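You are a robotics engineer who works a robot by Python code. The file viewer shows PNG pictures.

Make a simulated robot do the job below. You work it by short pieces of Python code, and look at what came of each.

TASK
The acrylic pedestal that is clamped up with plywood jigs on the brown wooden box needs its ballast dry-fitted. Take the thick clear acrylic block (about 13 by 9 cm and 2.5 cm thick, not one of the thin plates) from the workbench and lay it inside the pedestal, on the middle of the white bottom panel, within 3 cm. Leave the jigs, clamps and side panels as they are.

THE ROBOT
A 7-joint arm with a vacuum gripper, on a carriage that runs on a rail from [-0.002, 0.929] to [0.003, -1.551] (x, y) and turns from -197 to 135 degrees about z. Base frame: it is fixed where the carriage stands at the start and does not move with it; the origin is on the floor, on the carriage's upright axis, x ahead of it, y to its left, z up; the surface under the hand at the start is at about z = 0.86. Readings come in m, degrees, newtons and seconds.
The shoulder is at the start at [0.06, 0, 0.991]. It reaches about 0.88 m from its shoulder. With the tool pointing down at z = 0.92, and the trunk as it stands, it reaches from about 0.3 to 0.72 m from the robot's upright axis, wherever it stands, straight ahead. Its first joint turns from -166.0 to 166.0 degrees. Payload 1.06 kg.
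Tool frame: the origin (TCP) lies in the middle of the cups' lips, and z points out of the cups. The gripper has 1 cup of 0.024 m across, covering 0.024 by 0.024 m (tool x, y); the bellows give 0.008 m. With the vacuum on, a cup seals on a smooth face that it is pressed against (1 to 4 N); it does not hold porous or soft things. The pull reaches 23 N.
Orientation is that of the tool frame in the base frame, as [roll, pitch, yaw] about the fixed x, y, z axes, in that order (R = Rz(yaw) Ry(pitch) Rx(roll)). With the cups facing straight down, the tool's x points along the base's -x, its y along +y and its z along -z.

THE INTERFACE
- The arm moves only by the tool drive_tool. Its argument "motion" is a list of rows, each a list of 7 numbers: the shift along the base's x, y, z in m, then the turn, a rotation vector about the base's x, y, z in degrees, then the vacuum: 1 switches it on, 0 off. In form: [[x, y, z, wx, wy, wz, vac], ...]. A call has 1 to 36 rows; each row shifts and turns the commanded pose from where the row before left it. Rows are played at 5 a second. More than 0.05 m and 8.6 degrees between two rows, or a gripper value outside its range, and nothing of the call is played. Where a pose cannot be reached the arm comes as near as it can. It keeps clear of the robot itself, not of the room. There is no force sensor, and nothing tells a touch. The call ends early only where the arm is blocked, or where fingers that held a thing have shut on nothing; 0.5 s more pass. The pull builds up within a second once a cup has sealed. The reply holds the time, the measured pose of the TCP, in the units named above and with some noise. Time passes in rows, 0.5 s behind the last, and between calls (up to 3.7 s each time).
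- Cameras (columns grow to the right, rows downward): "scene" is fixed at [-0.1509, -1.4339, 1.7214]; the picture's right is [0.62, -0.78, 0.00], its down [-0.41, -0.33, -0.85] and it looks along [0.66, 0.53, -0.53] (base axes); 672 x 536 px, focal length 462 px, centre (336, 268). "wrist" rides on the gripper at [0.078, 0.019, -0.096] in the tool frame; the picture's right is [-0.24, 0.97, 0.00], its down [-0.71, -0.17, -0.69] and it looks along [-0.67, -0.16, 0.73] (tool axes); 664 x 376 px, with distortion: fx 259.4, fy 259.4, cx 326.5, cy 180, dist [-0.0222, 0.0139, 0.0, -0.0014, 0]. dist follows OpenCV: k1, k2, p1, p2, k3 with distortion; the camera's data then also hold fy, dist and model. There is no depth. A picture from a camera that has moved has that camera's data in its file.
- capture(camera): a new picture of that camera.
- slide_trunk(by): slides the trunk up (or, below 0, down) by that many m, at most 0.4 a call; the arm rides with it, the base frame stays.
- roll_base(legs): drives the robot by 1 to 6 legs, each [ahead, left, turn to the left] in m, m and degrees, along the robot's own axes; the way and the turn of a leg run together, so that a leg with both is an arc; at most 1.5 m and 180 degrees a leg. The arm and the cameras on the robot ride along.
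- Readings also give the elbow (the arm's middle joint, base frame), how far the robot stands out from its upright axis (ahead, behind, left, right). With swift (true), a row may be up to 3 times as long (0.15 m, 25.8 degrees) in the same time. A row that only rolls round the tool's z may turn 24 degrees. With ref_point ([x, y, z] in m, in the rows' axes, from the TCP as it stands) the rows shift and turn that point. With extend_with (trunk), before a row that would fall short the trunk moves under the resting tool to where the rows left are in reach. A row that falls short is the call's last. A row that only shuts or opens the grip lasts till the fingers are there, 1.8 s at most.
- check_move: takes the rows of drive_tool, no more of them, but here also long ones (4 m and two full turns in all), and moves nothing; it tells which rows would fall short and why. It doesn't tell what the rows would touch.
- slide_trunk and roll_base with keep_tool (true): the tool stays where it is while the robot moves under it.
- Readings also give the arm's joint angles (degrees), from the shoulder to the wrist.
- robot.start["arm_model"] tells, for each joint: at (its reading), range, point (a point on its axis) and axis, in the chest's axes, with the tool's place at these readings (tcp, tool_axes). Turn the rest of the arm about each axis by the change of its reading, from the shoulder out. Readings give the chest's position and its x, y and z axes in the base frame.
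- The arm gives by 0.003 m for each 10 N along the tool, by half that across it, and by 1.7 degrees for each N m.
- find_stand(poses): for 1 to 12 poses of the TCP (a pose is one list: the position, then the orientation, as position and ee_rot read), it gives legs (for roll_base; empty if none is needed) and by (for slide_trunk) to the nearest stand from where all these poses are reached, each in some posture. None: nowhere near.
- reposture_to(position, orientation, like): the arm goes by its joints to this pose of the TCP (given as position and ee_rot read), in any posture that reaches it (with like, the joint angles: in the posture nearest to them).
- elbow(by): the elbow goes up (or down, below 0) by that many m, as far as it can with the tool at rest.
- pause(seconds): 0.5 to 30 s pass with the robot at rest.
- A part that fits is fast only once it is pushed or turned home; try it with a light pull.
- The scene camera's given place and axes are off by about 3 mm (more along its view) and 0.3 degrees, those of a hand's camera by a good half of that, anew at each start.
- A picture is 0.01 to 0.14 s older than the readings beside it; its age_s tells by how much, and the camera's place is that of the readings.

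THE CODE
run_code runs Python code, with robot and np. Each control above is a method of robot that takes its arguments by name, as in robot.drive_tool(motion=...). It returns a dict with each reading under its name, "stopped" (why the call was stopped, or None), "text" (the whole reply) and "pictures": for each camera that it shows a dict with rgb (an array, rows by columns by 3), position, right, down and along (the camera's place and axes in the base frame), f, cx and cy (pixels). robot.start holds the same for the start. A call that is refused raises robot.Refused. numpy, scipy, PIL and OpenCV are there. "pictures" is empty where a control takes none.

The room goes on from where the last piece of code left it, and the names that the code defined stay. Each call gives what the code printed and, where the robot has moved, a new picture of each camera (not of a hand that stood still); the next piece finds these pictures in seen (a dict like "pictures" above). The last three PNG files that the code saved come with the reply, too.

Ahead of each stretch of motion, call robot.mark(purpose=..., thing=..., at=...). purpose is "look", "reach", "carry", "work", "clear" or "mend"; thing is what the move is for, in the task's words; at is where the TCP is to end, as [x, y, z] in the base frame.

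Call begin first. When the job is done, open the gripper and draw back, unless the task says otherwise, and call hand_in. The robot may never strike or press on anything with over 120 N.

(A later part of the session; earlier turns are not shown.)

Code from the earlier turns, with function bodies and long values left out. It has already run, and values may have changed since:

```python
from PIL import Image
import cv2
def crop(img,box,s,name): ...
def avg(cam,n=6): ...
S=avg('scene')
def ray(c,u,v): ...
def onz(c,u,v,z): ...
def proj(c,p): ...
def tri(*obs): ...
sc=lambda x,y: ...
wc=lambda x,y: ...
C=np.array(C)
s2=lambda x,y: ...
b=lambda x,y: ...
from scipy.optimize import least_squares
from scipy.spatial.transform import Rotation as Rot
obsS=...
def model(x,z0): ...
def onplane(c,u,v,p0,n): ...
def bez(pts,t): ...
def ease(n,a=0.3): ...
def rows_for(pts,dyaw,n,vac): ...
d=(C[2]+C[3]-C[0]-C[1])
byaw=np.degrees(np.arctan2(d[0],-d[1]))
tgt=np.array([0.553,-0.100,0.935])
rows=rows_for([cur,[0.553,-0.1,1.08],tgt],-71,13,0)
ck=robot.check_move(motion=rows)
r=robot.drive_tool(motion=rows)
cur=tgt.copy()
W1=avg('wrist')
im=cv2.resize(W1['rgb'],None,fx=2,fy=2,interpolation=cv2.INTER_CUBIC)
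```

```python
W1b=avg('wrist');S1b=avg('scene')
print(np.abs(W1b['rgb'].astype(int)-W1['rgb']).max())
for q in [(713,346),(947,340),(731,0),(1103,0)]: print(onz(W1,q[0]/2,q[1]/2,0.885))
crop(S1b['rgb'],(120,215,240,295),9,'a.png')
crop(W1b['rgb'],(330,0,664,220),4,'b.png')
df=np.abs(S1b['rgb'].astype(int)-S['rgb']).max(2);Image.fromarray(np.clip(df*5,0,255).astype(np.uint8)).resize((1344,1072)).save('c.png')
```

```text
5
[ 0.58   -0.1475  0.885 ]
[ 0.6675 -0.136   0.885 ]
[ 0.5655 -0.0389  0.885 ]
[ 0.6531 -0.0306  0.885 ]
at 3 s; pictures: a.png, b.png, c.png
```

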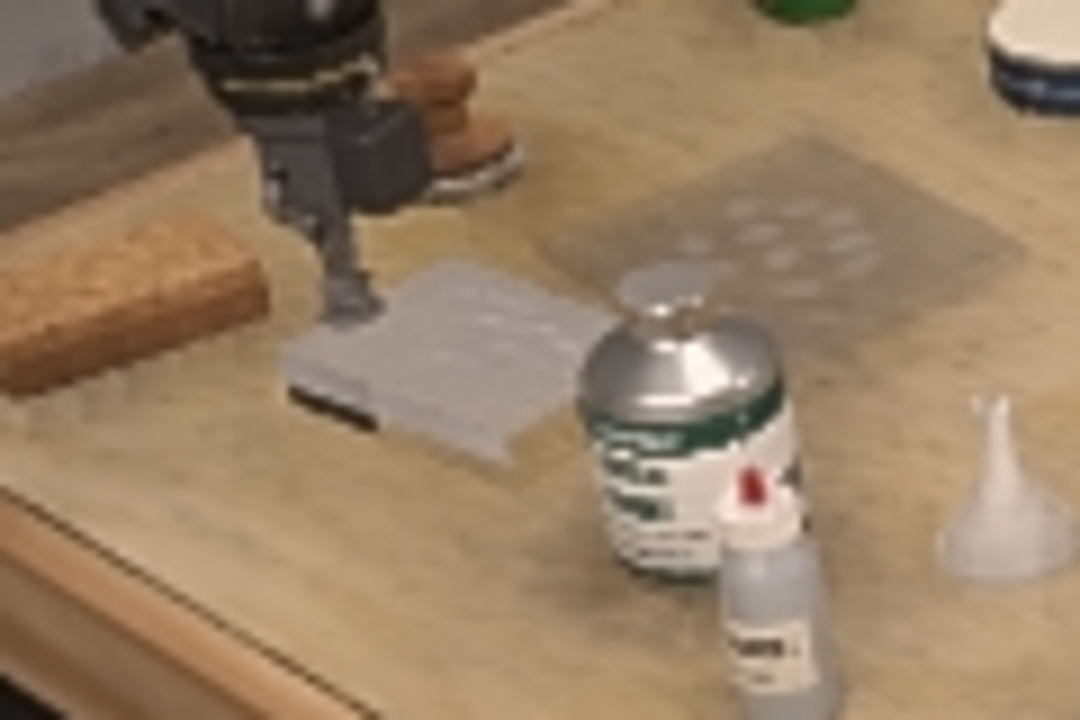

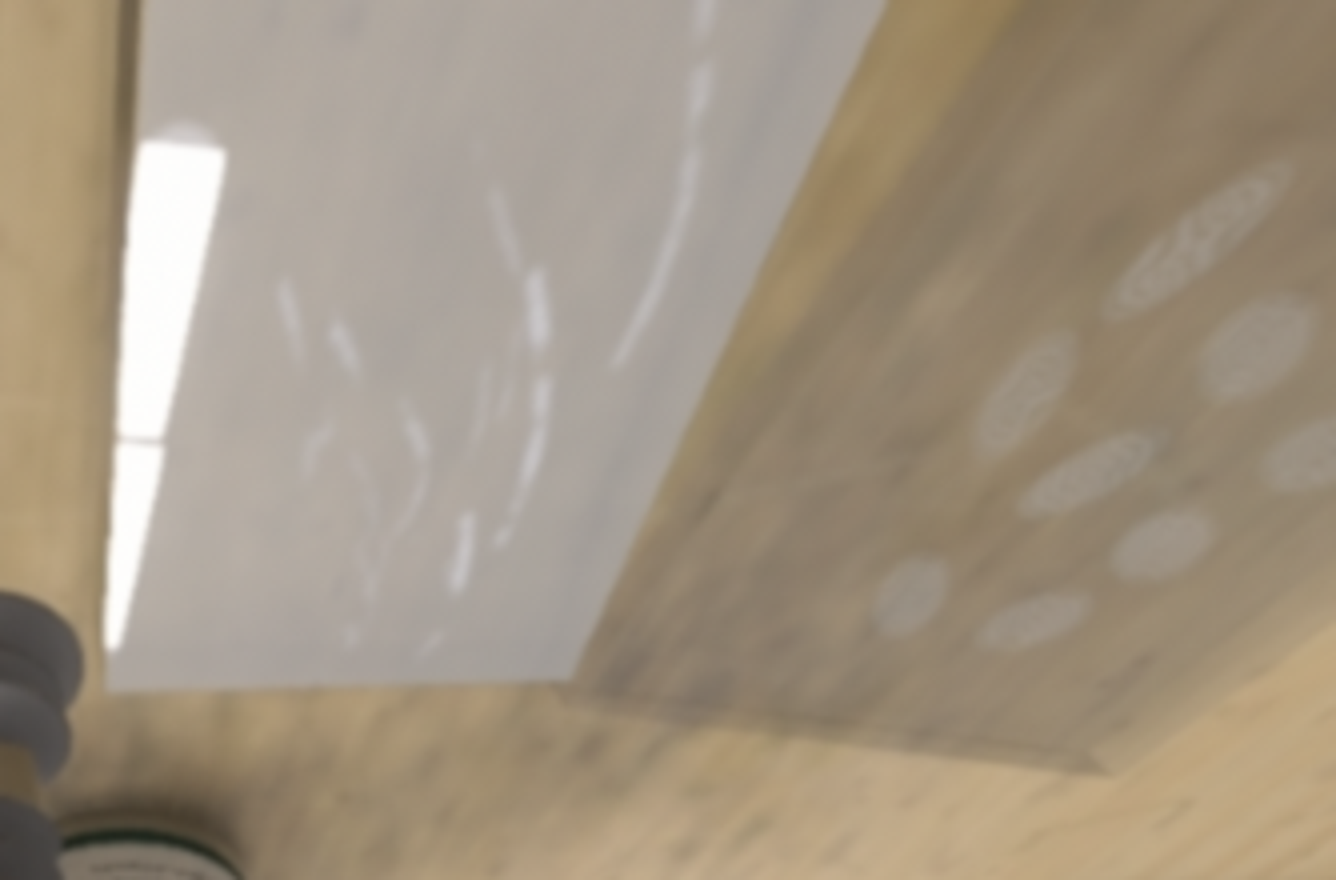

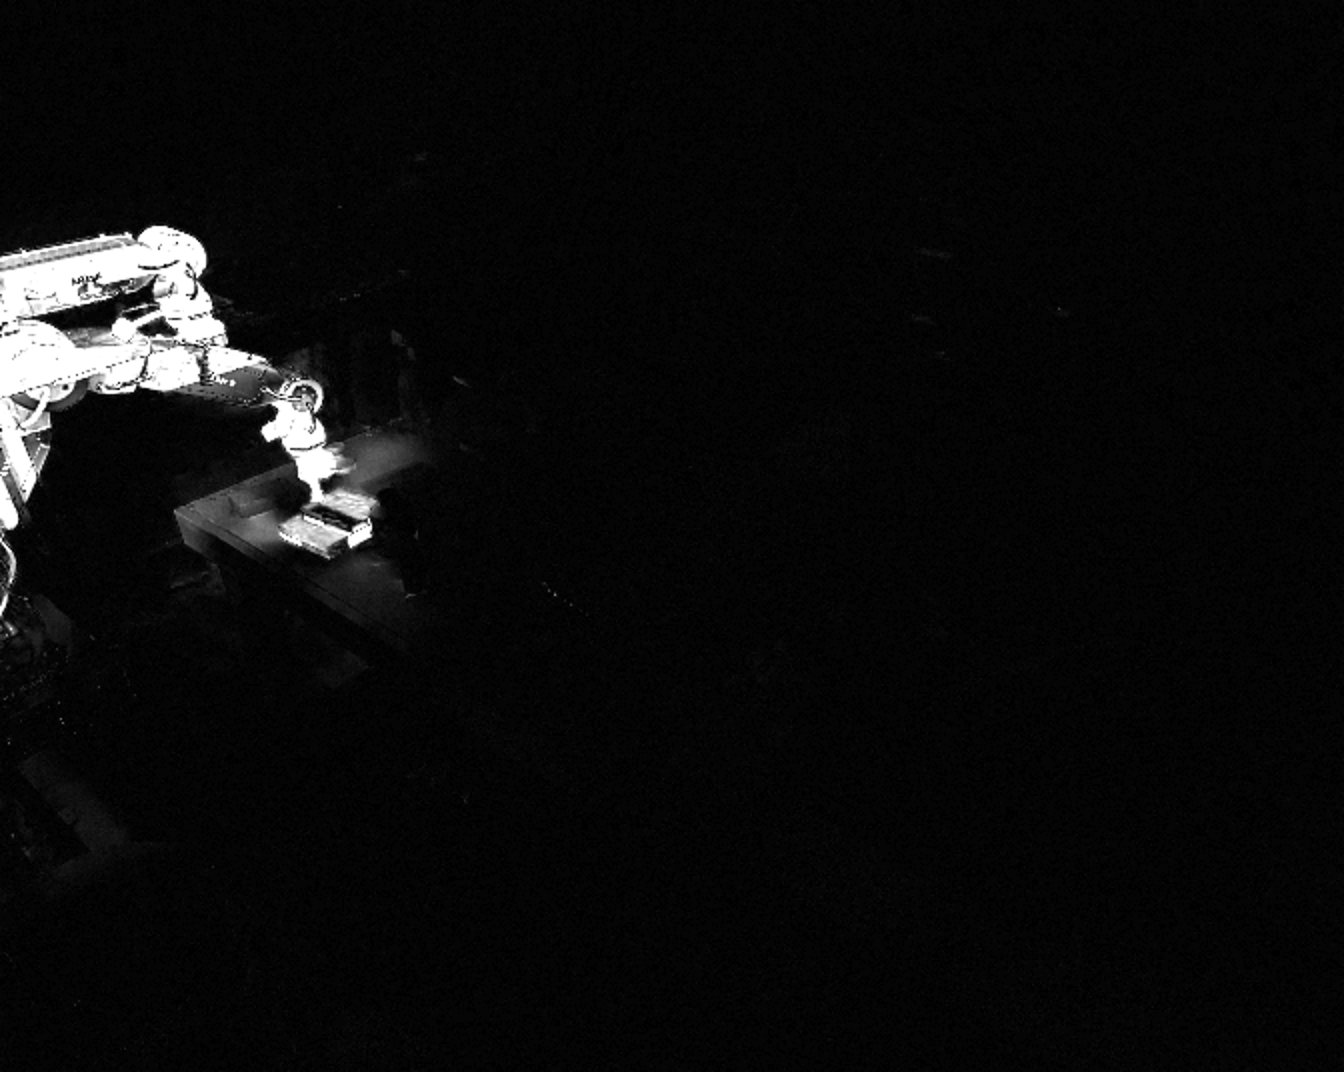

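```python
q=[onz(S1b,120+x/9,215+y/9,0.885) for x,y in [(278,352),(455,256),(505,432)]];print(np.array(q),(q[1]+q[2])/2)
tgt=np.array([0.615,-0.0785,0.881])
assert np.linalg.norm(((q[1]+q[2])/2-tgt)[:2])<0.008
robot.mark(purpose="reach",thing="thick clear acrylic block",at=tgt.tolist())
rows=rows_for([cur,[0.615,-0.0785,0.93],[0.615,-0.0785,0.915],tgt],0,9,0)
for k in (-2,-1): rows[k][6]=1
rows+=[[0,0,0,0,0,0,1]]*2
r=robot.drive_tool(motion=rows);print(r['text']);cur=tgt.copy()
W2=avg('wrist');S2=avg('scene')
crop(S2['rgb'],(120,195,240,295),9,'a.png')
crop(W2['rgb'],(0,0,664,376),2,'b.png')
```

```text
[[ 0.5597 -0.0161  0.885 ]
 [ 0.6508 -0.0031  0.885 ]
 [ 0.5793 -0.1397  0.885 ]] [ 0.6151 -0.0714  0.885 ]
time_s: 5.5
position: [0.615, -0.0776, 0.884]
ee_rot: [-179.9, 0.0, 108.9]
joint angles: [18.1, 40.6, 15.3, 80.0, -11.3, 61.0, 70.2]
elbow: [0.294, -0.0669, 1.2188]
joints allow a turn about the tool's z of: [140.0, -270.0]
trunk travel left (down, up): [-0.398, 0.192]
robot x, y, heading: [0.0032, -0.0024, 0.2]
stands out: [0.657, 0.223, 1.14, 1.761]
chest position: [0.0001, 0.001, 0.9909]
chest axes: [[1.0, 0.0, 0.0004], [0.0, 1.0, -0.0001], [-0.0004, 0.0001, 1.0]]
at 6 s; pictures: scene, wrist, a.png, b.png
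```

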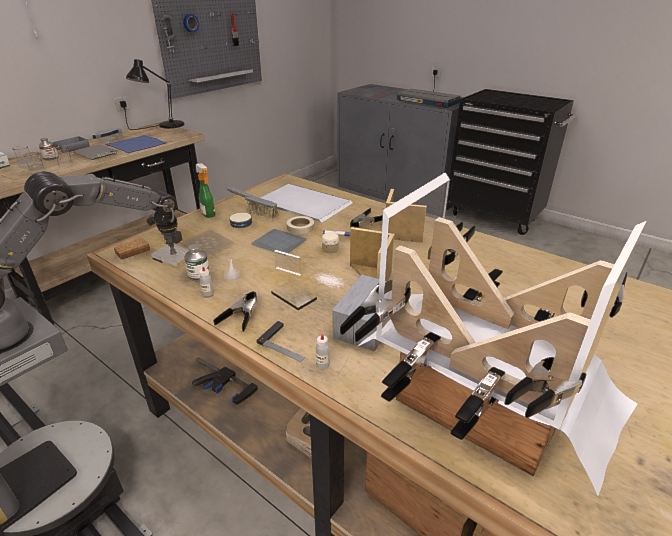

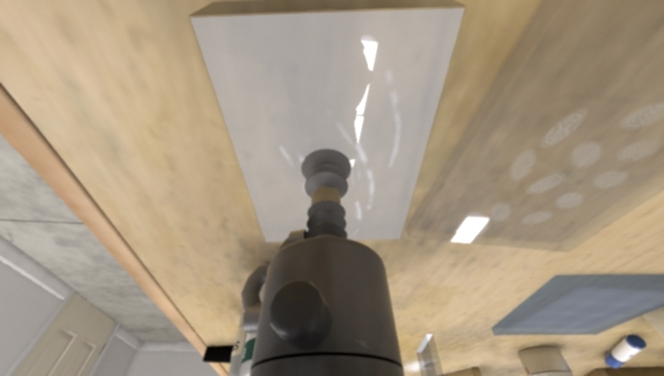

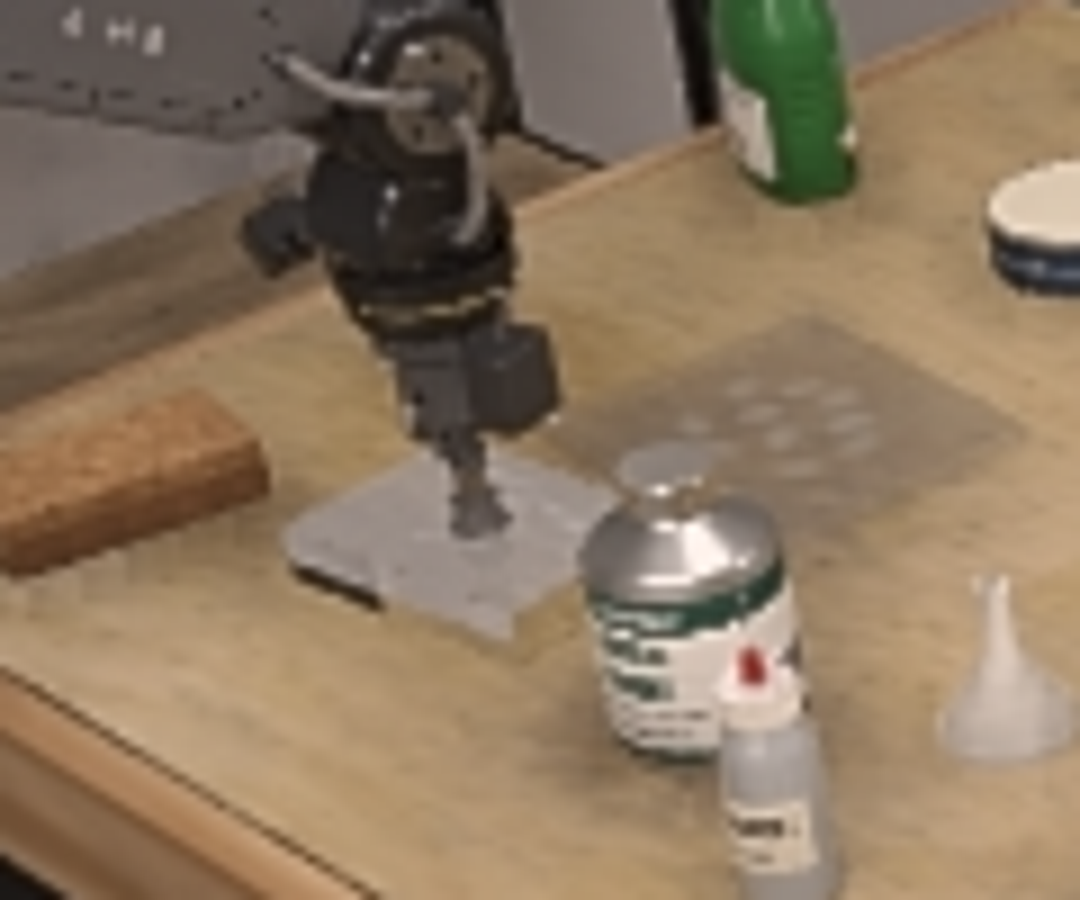

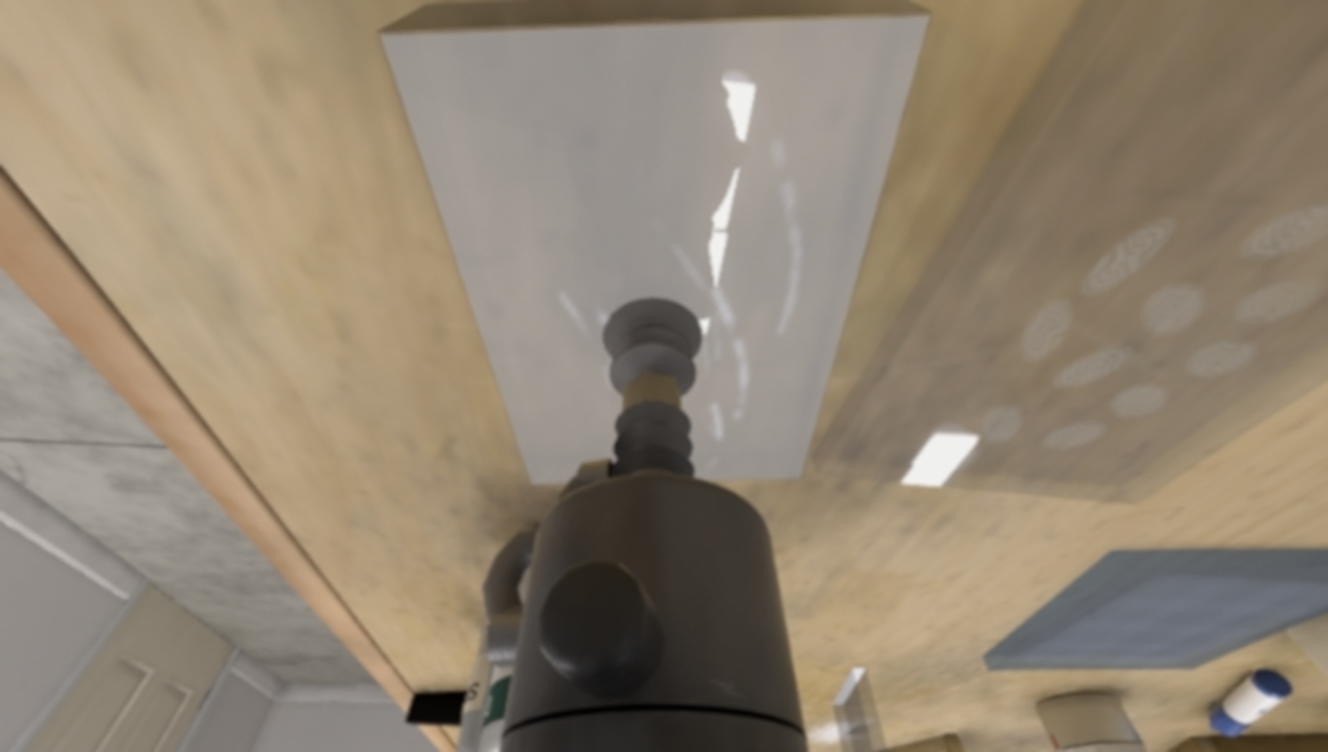

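```python
bc=[(381,35),(929,15),(802,477),(531,484)]
B=np.array([onz(W2,x/2,y/2,0.885) for x,y in bc]);print(B,B.mean(0),[np.linalg.norm(B[i]-B[(i+1)%4]) for i in range(4)])
d=(B[2]+B[3]-B[0]-B[1]);print(np.degrees(np.arctan2(d[0],-d[1])))
robot.mark(purpose="carry",thing="thick clear acrylic block",at=[0.655,-1.205,1.077])
r=robot.slide_trunk(by=0.19);print(r['text'])
W3=avg('wrist');S3=avg('scene')
crop(S3['rgb'],(80,120,240,295),6,'a.png')
```

```text
[[ 0.5663 -0.0201  0.885 ]
 [ 0.651  -0.0093  0.885 ]
 [ 0.6673 -0.132   0.885 ]
 [ 0.5816 -0.1439  0.885 ]] [ 0.6165 -0.0763  0.885 ] [np.float64(0.08540135546809718), np.float64(0.12381296103485961), np.float64(0.08648145410297436), np.float64(0.1247532531305497)]
7.294847252541044
time_s: 8.3
position: [0.6148, -0.077, 1.0697]
ee_rot: [-179.8, -0.2, 109.0]
joint angles: [18.5, 41.0, 16.1, 80.1, -12.0, 60.8, 70.7]
elbow: [0.2934, -0.069, 1.4074]
trunk travel left (down, up): [-0.588, 0.002]
robot x, y, heading: [0.0032, -0.0024, 0.2]
stands out: [0.657, 0.223, 1.14, 1.761]
chest position: [0.0002, -0.0008, 1.1804]
chest axes: [[1.0, 0.0, -0.0002], [0.0, 1.0, 0.0], [0.0002, 0.0, 1.0]]
at 8 s; pictures: scene, wrist, a.png
```

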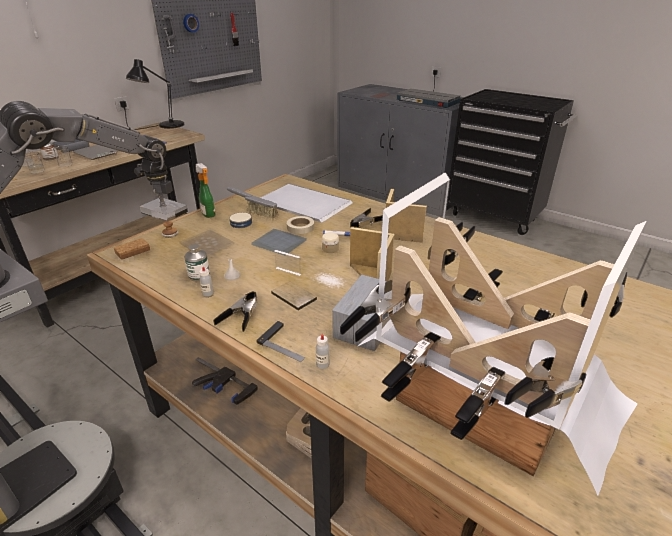

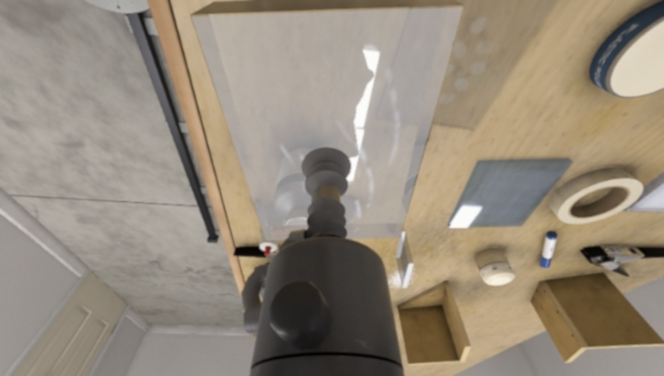

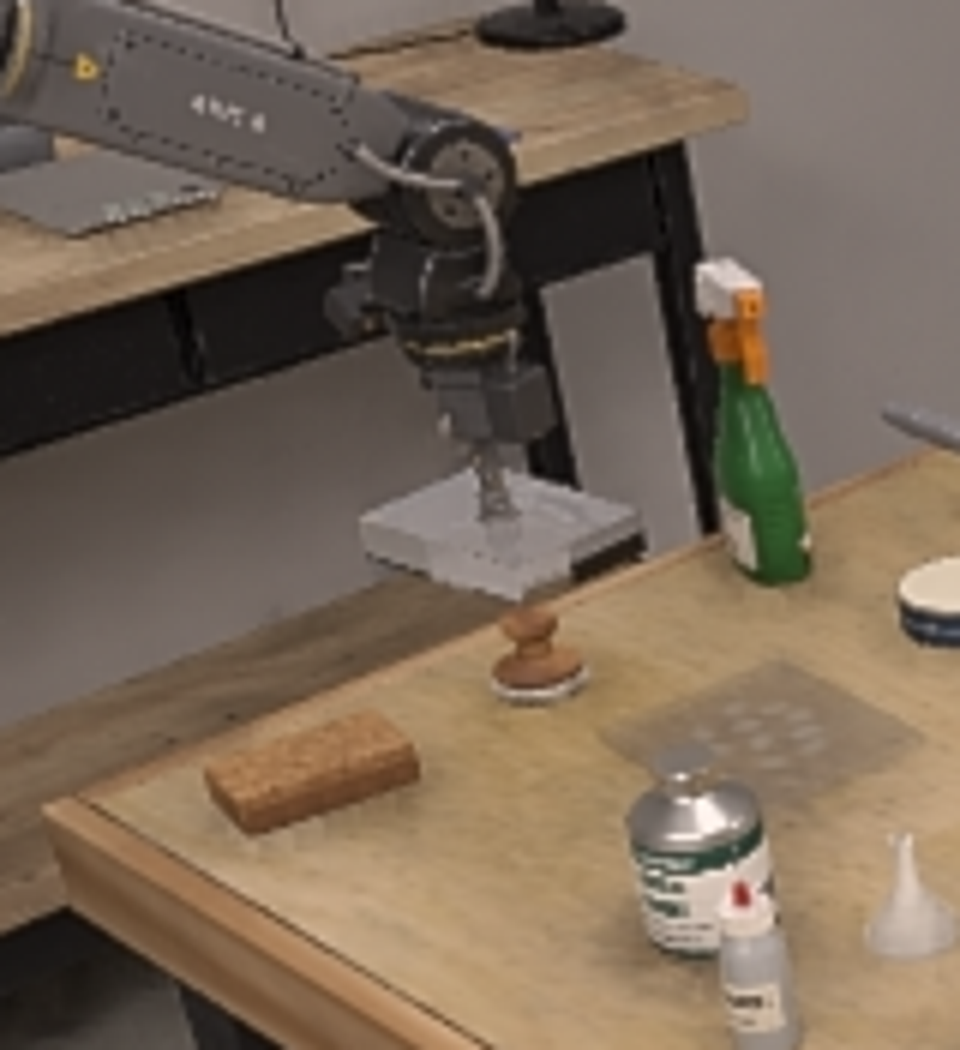

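```python
cur=np.array([0.615,-0.0775,1.070]);tgt=np.array([0.385,-0.0775,1.30])
rows=rows_for([cur,[0.54,-0.0775,1.22],tgt],-7,13,1)
ck=robot.check_move(motion=rows+[[0.27,0,-0.05,0,0,0,1],[0,0,-0.18,0,0,0,1]]);print(ck['text'])
assert 'every row is in reach' in ck['text']
r=robot.drive_tool(motion=rows);print(r['text']);cur=tgt.copy()
assert r['stopped'] is None
Wt=robot.capture(camera='wrist')['pictures']['wrist'];Image.fromarray(Wt['rgb']).save('b.png')
r=robot.roll_base(legs=[[0,-1.128,0]]);print(r['text'])
W4=avg('wrist');S4=avg('scene')
crop(W4['rgb'],(0,0,664,376),2,'a.png')
```

```text
every row is in reach
time_s: 11.4
position: [0.3845, -0.0768, 1.301]
ee_rot: [179.9, 0.0, 102.1]
joint angles: [27.6, -9.3, 12.4, 107.5, 2.1, 81.6, 62.1]
elbow: [0.0488, 0.0121, 1.5122]
joints allow a turn about the tool's z of: [110.0, -240.0]
trunk travel left (down, up): [-0.588, 0.002]
robot x, y, heading: [0.0032, -0.0024, 0.2]
stands out: [0.432, 0.223, 1.14, 1.761]
chest position: [0.0002, -0.0009, 1.1804]
chest axes: [[1.0, 0.0, -0.0002], [0.0, 1.0, 0.0001], [0.0002, -0.0001, 1.0]]
time_s: 17.2
position: [0.3857, -1.2102, 1.3009]
ee_rot: [179.8, -0.1, 101.5]
joint angles: [27.6, -9.4, 12.4, 107.6, 2.1, 81.5, 62.1]
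elbow: [0.0528, -1.1149, 1.5121]
trunk travel left (down, up): [-0.588, 0.002]
robot x, y, heading: [0.004, -1.1286, -0.8]
stands out: [0.431, 0.223, 2.27, 0.633]
chest position: [0.0037, -1.1287, 1.1804]
chest axes: [[0.9999, -0.0124, -0.0002], [0.0124, 0.9999, -0.0002], [0.0002, 0.0002, 1.0]]
at 17 s; pictures: scene, wrist, b.png, a.png
```

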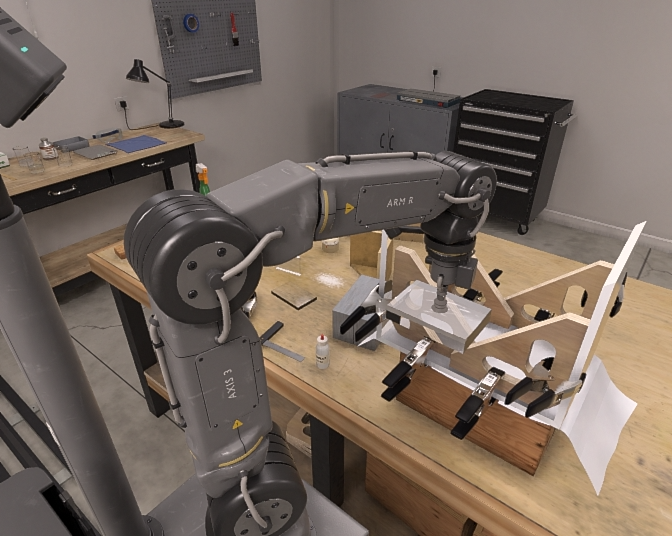

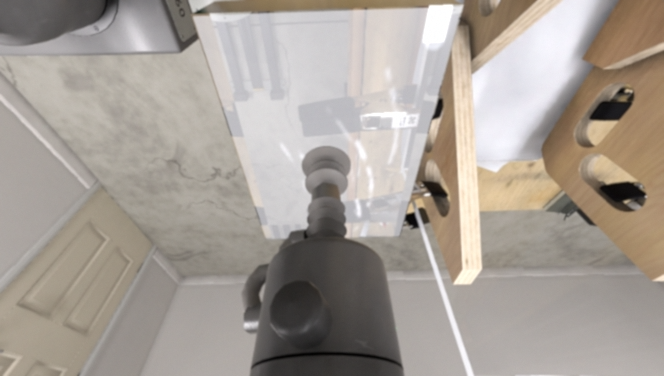

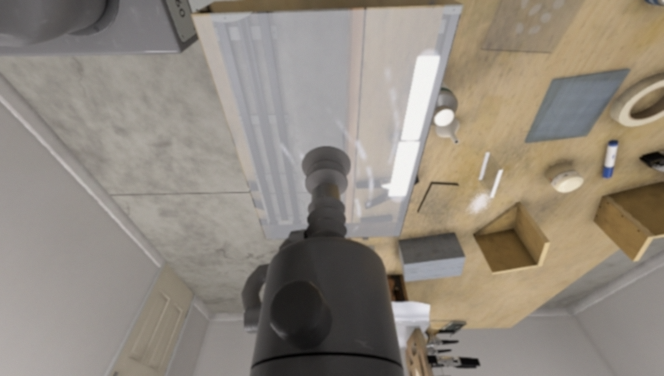

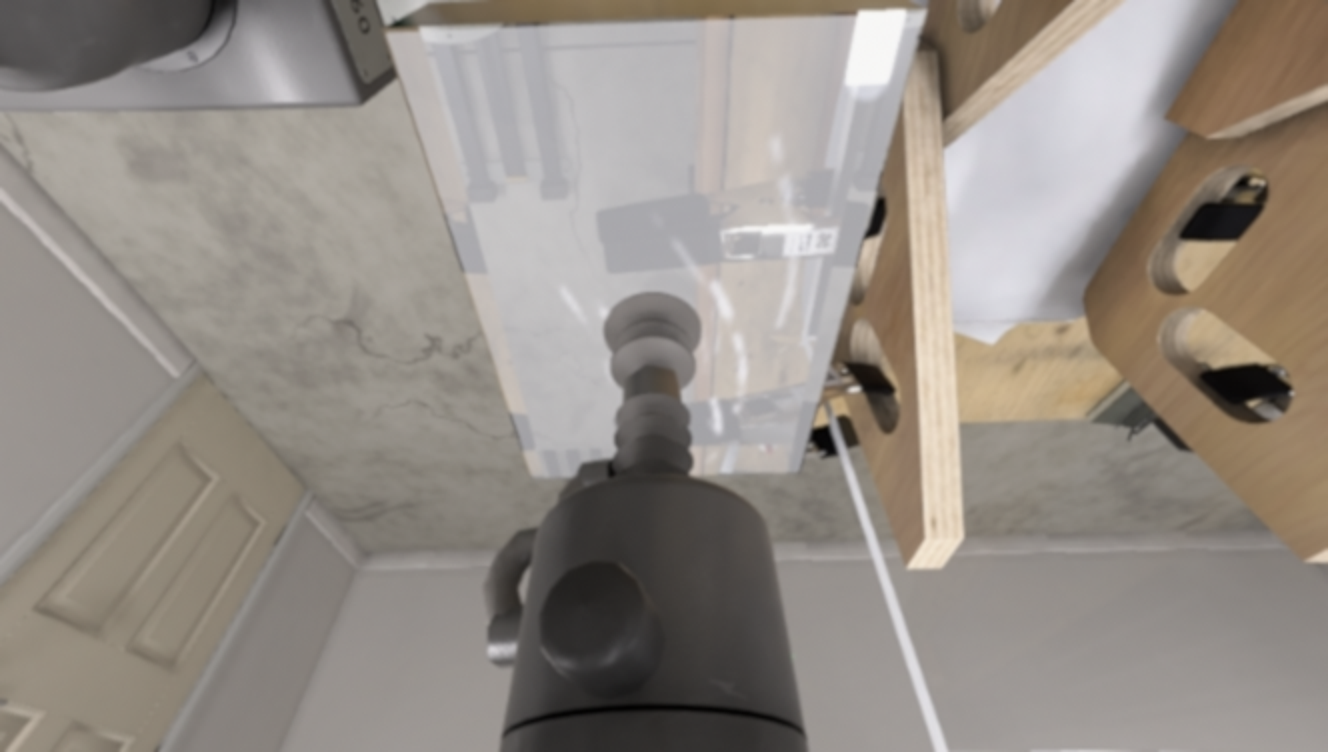

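```python
crop(W4['rgb'],(420,0,664,190),5,'a.png')
crop(W4['rgb'],(420,186,664,376),5,'b.png')
crop(S['rgb'],(440,250,630,380),7,'c.png')
print('far-left foot',tri((S,410+785/8,240+710/8),(W4,1166/2,118/2)))
print('far-left tip top',tri((S,410+812/8,240+617/8),(W4,1207/2,139/2)))
print('near-right tip top',tri((S,410+330/8,240+912/8),(W4,918/2,50/2)))
print('near-right top',tri((S,550+135/8,210+868/8),(W4,925/2,538/2)),tri((S,550+157/8,210+820/8),(W4,964/2,538/2)))
df=np.abs(S4['rgb'].astype(int)-S['rgb']).max(2);print(df[220:480,520:660].mean(),df[220:480,520:660].max())
```

```text
far-left foot (array([ 0.6784, -1.2412,  1.0896]), [array([-0.5,  0.4]), array([1. , 0.7])])
far-left tip top (array([ 0.678 , -1.242 ,  1.1208]), [array([-0.6,  0.7]), array([1.9, 1. ])])
near-right tip top (array([ 0.512 , -1.1931,  1.1125]), [array([ 1.6, -0.7]), array([-2.2, -2.9])])
near-right top (array([ 0.5086, -1.3606,  1.279 ]), [array([-0.6,  1. ]), array([1.6, 1.6])]) (array([ 0.526 , -1.3598,  1.2798]), [array([-0.5,  1. ]), array([1.6, 1.5])])
2.085714285714286 27
at 17 s; pictures: a.png, b.png, c.png
```

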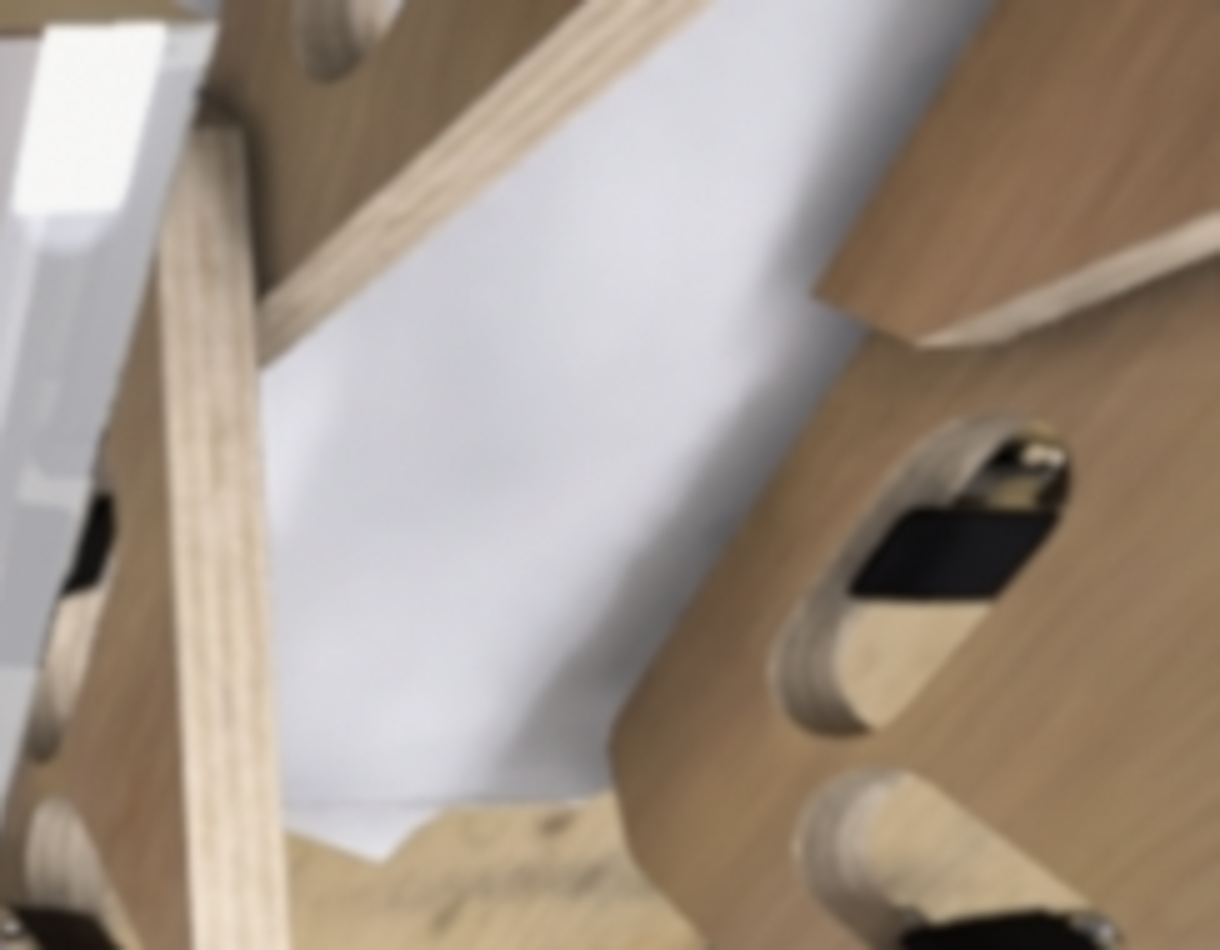

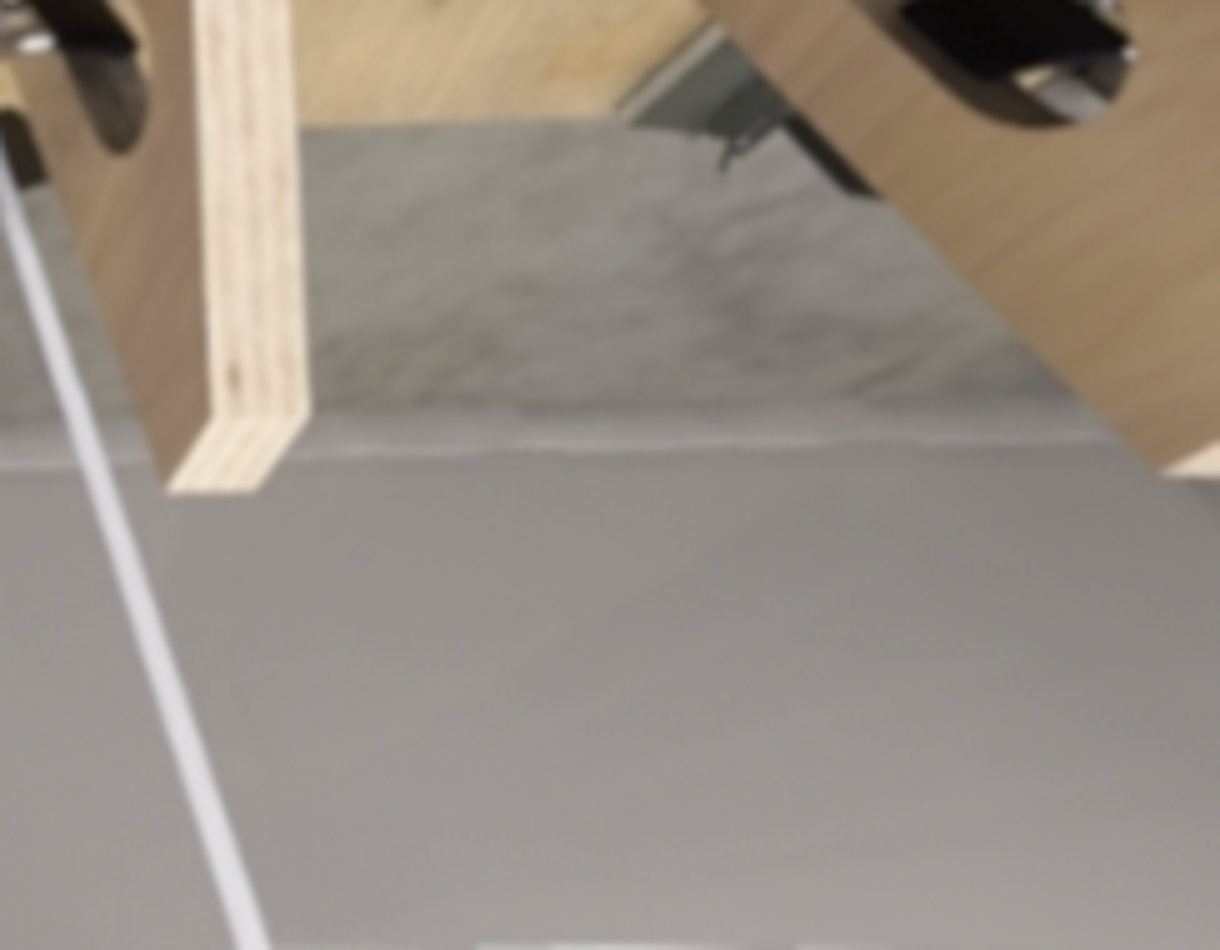

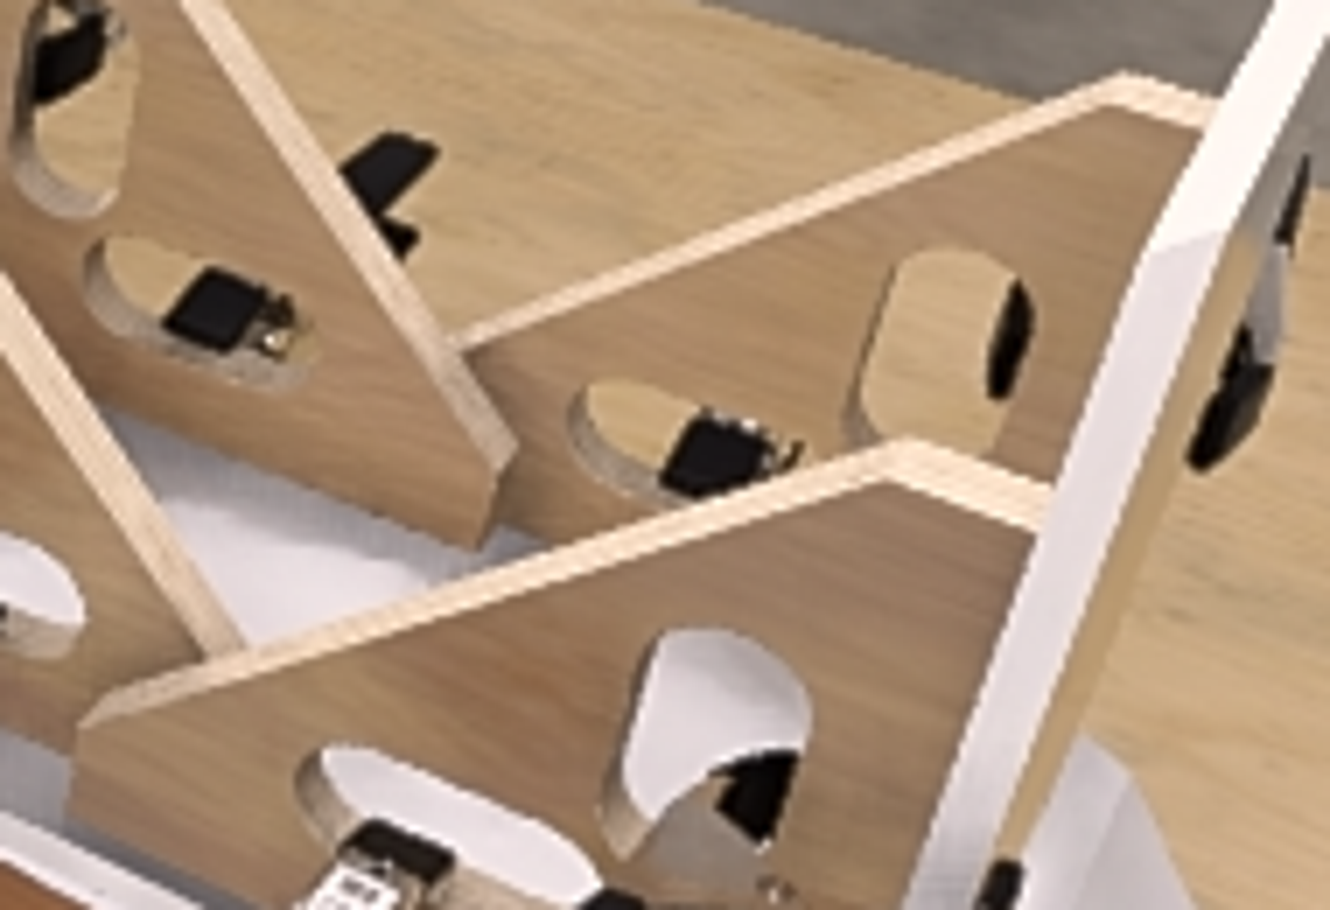

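```python
crop(S4['rgb'],(370,140,520,370),4,'c.png')
cur=np.array([0.3858,-1.2105,1.3005]);tgt=np.array([0.612,-1.217,1.235])
rows=rows_for([cur,[0.54,-1.215,1.30],[0.612,-1.217,1.29],tgt],0.6,13,1)
ck=robot.check_move(motion=rows+[[0,0,-0.13,0,0,0,1]]);print(ck['text'])
assert 'every row is in reach' in ck['text']
robot.mark(purpose="carry",thing="thick clear acrylic block",at=[0.612,-1.217,1.11])
r=robot.drive_tool(motion=rows);print(r['text']);cur=tgt.copy()
W5=avg('wrist');S5=avg('scene')
crop(W5['rgb'],(0,0,664,376),2,'a.png')
crop(S5['rgb'],(370,140,660,440),4,'b.png')
```

```text
every row is in reach
time_s: 20.1
position: [0.6118, -1.218, 1.2341]
ee_rot: [-179.9, -0.1, 102.0]
joint angles: [17.0, 32.5, 14.3, 65.8, -7.6, 82.7, 73.5]
elbow: [0.2632, -1.1828, 1.4392]
joints allow a turn about the tool's z of: [110.0, -270.0]
trunk travel left (down, up): [-0.588, 0.002]
robot x, y, heading: [0.004, -1.1289, -0.8]
stands out: [0.651, 0.223, 2.27, 0.633]
chest position: [0.0036, -1.1292, 1.1804]
chest axes: [[0.9999, -0.0124, -0.0002], [0.0124, 0.9999, 0.0], [0.0002, 0.0, 1.0]]
at 20 s; pictures: scene, wrist, c.png, a.png, b.png
```

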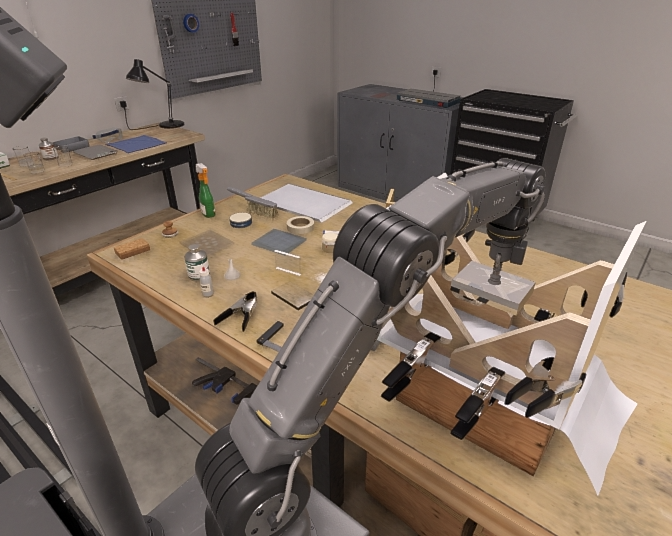

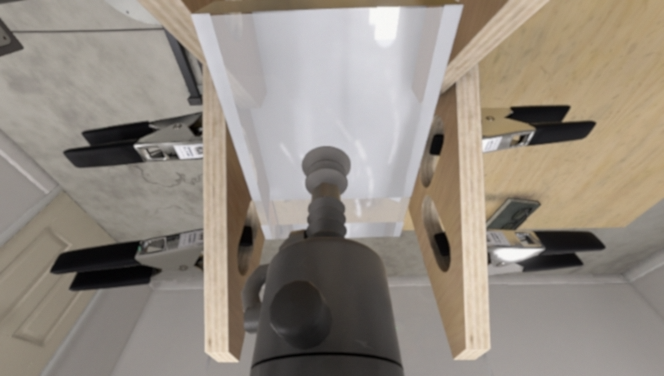

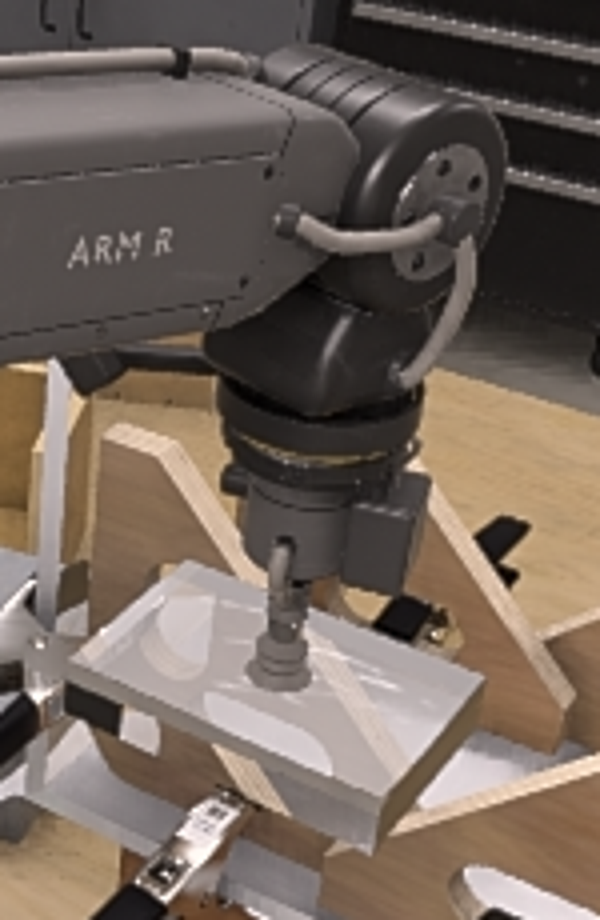

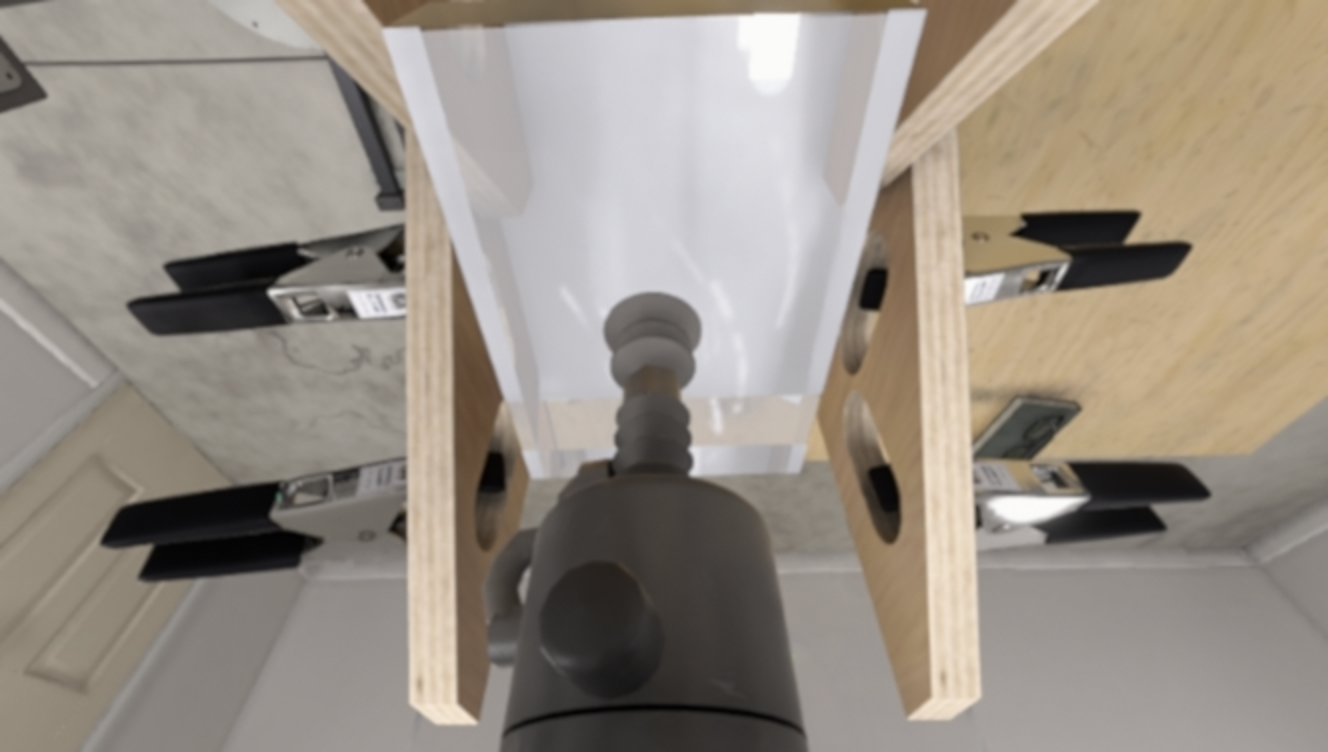

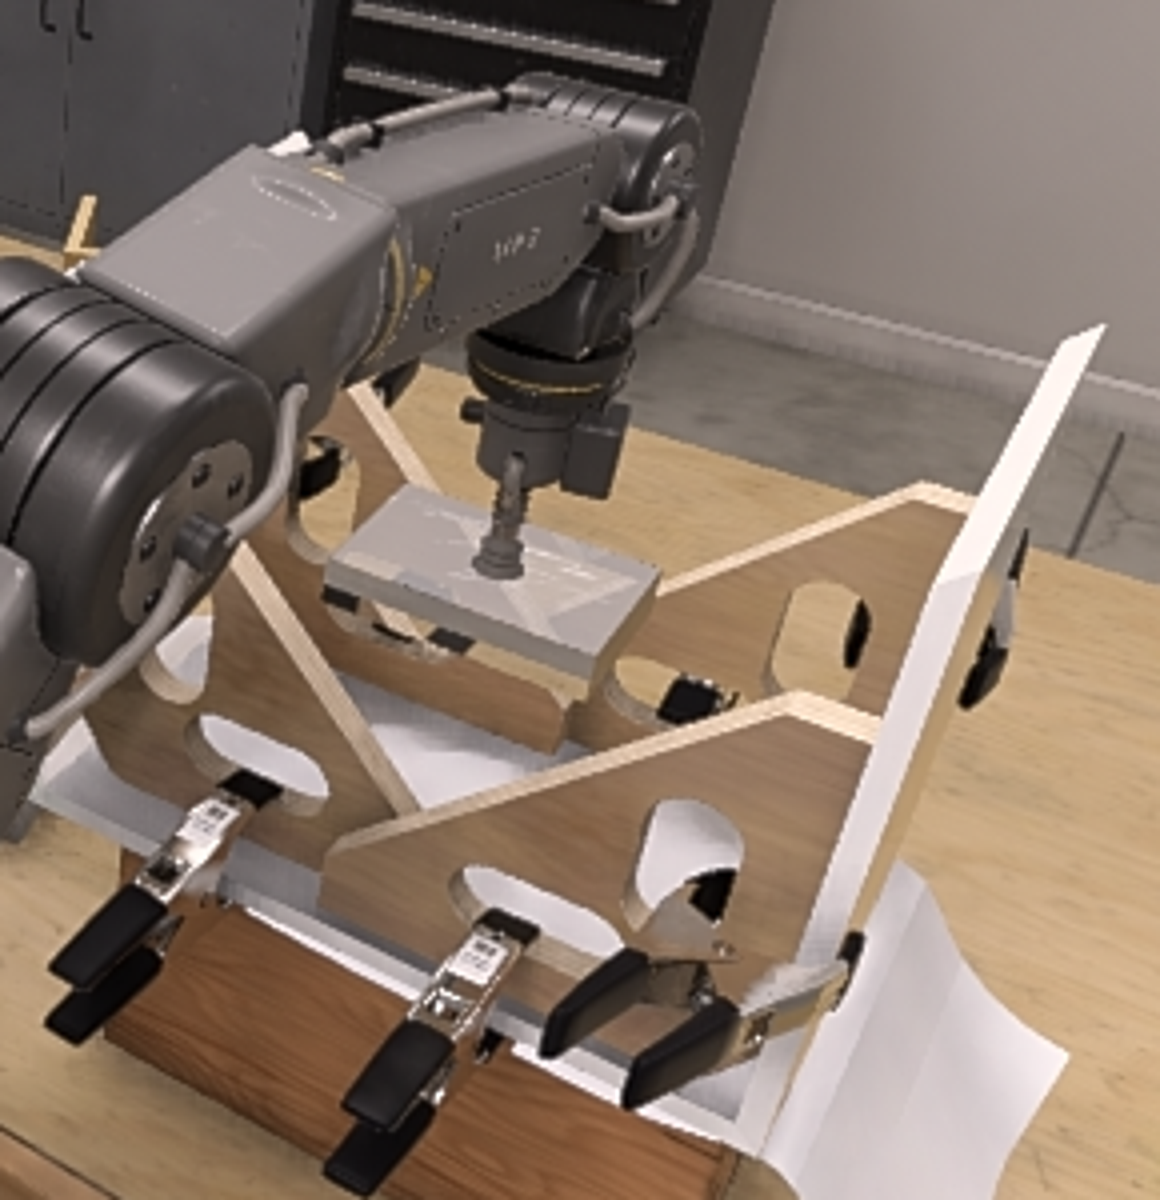

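```python
w4a=lambda x,y:(W4,420+x/5,y/5); w4b=lambda x,y:(W4,420+x/5,186+y/5); w5=lambda x,y:(W5,x/2,y/2); s7=lambda x,y:(S,440+x/7,250+y/7)
feat={
'nr top front':[s7(888,479),w4b(213,416),w5(410,700)],
'nr top back':[s7(908,436),w4b(310,414),w5(458,703)],
'nr end front':[w4b(165,494),w5(436,724)],
'nr end back':[w4b(257,492),w5(478,724)],
'fr top front':[s7(1108,104),w5(932,699)],
'fr top back':[s7(1123,69),w5(981,697)],
'fr end front':[w4b(1160,474),w5(907,720)],
'fl foot':[s7(477,551),w4a(812,294),w5(826,175)],
'fl tip':[s7(500,472),w4a(917,347),w5(842,207)],
'fr chamfer':[w4a(608,745),w5(806,385)],
}
for k,v in feat.items(): print(k,*tri(*v))
print('tcp in scene',proj(S5,[0.6118,-1.218,1.2341]),(370+498/4,140+566/4),proj(S4,[0.3857,-1.2102,1.3009]),(370+280/4,140+672/4))
B=np.array([onz(W5,x/2,y/2,1.2341) for x,y in [(385,28),(926,9),(801,472),(531,478)]]);print(B,B.mean(0),[np.linalg.norm(B[i]-B[(i+1)%4]) for i in range(4)])
g=W5['rgb'][0:250,190:480].astype(float);g=np.clip((g-150)*3.5,0,255).astype(np.uint8)
Image.fromarray(g).resize((290*4,250*4),Image.BICUBIC).save('a.png')
```

```text
nr top front [ 0.5127 -1.3627  1.2769] [array([1.2, 1.4]), array([4.3, 0.4]), array([-4.1, -0.2])]
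nr top back [ 0.5312 -1.3621  1.2776] [array([1.5, 1.3]), array([5.1, 0.6]), array([-4.5, -1.1])]
nr end front [ 0.5127 -1.4019  1.2752] [array([0.7, 1.5]), array([-0.1, -2.1])]
nr end back [ 0.5315 -1.4009  1.2756] [array([0.7, 1.4]), array([-0.2, -2. ])]
fr top front [ 0.7117 -1.3596  1.2791] [array([-0.1,  0.3]), array([0.6, 0.8])]
fr top back [ 0.7298 -1.3586  1.2798] [array([-0.3,  0.8]), array([1.9, 2.3])]
fr end front [ 0.7156 -1.4013  1.2745] [array([2.3, 1.9]), array([-1.3, -2.6])]
fl foot [ 0.6916 -1.2432  1.0809] [array([1.9, 0.9]), array([ 6.8, -0.4]), array([-4.9, -3.9])]
fl tip [ 0.6912 -1.2441  1.1127] [array([2. , 0.7]), array([ 7.5, -0.3]), array([-5.4, -4.3])]
fr chamfer [ 0.7047 -1.3758  1.091 ] [array([2.2, 5.2]), array([-2. , -6.1])]
tcp in scene [497.4036 282.5585] (494.5, 281.5) [441.8299 308.9887] (440.0, 308.0)
[[ 0.5708 -1.153   1.2341]
 [ 0.6572 -1.1527  1.2341]
 [ 0.6585 -1.2784  1.2341]
 [ 0.5706 -1.2796  1.2341]] [ 0.6143 -1.2159  1.2341] [np.float64(0.08644294153695235), np.float64(0.12578187950204986), np.float64(0.08790090320875134), np.float64(0.12657748052872428)]
at 20 s; pictures: a.png
```

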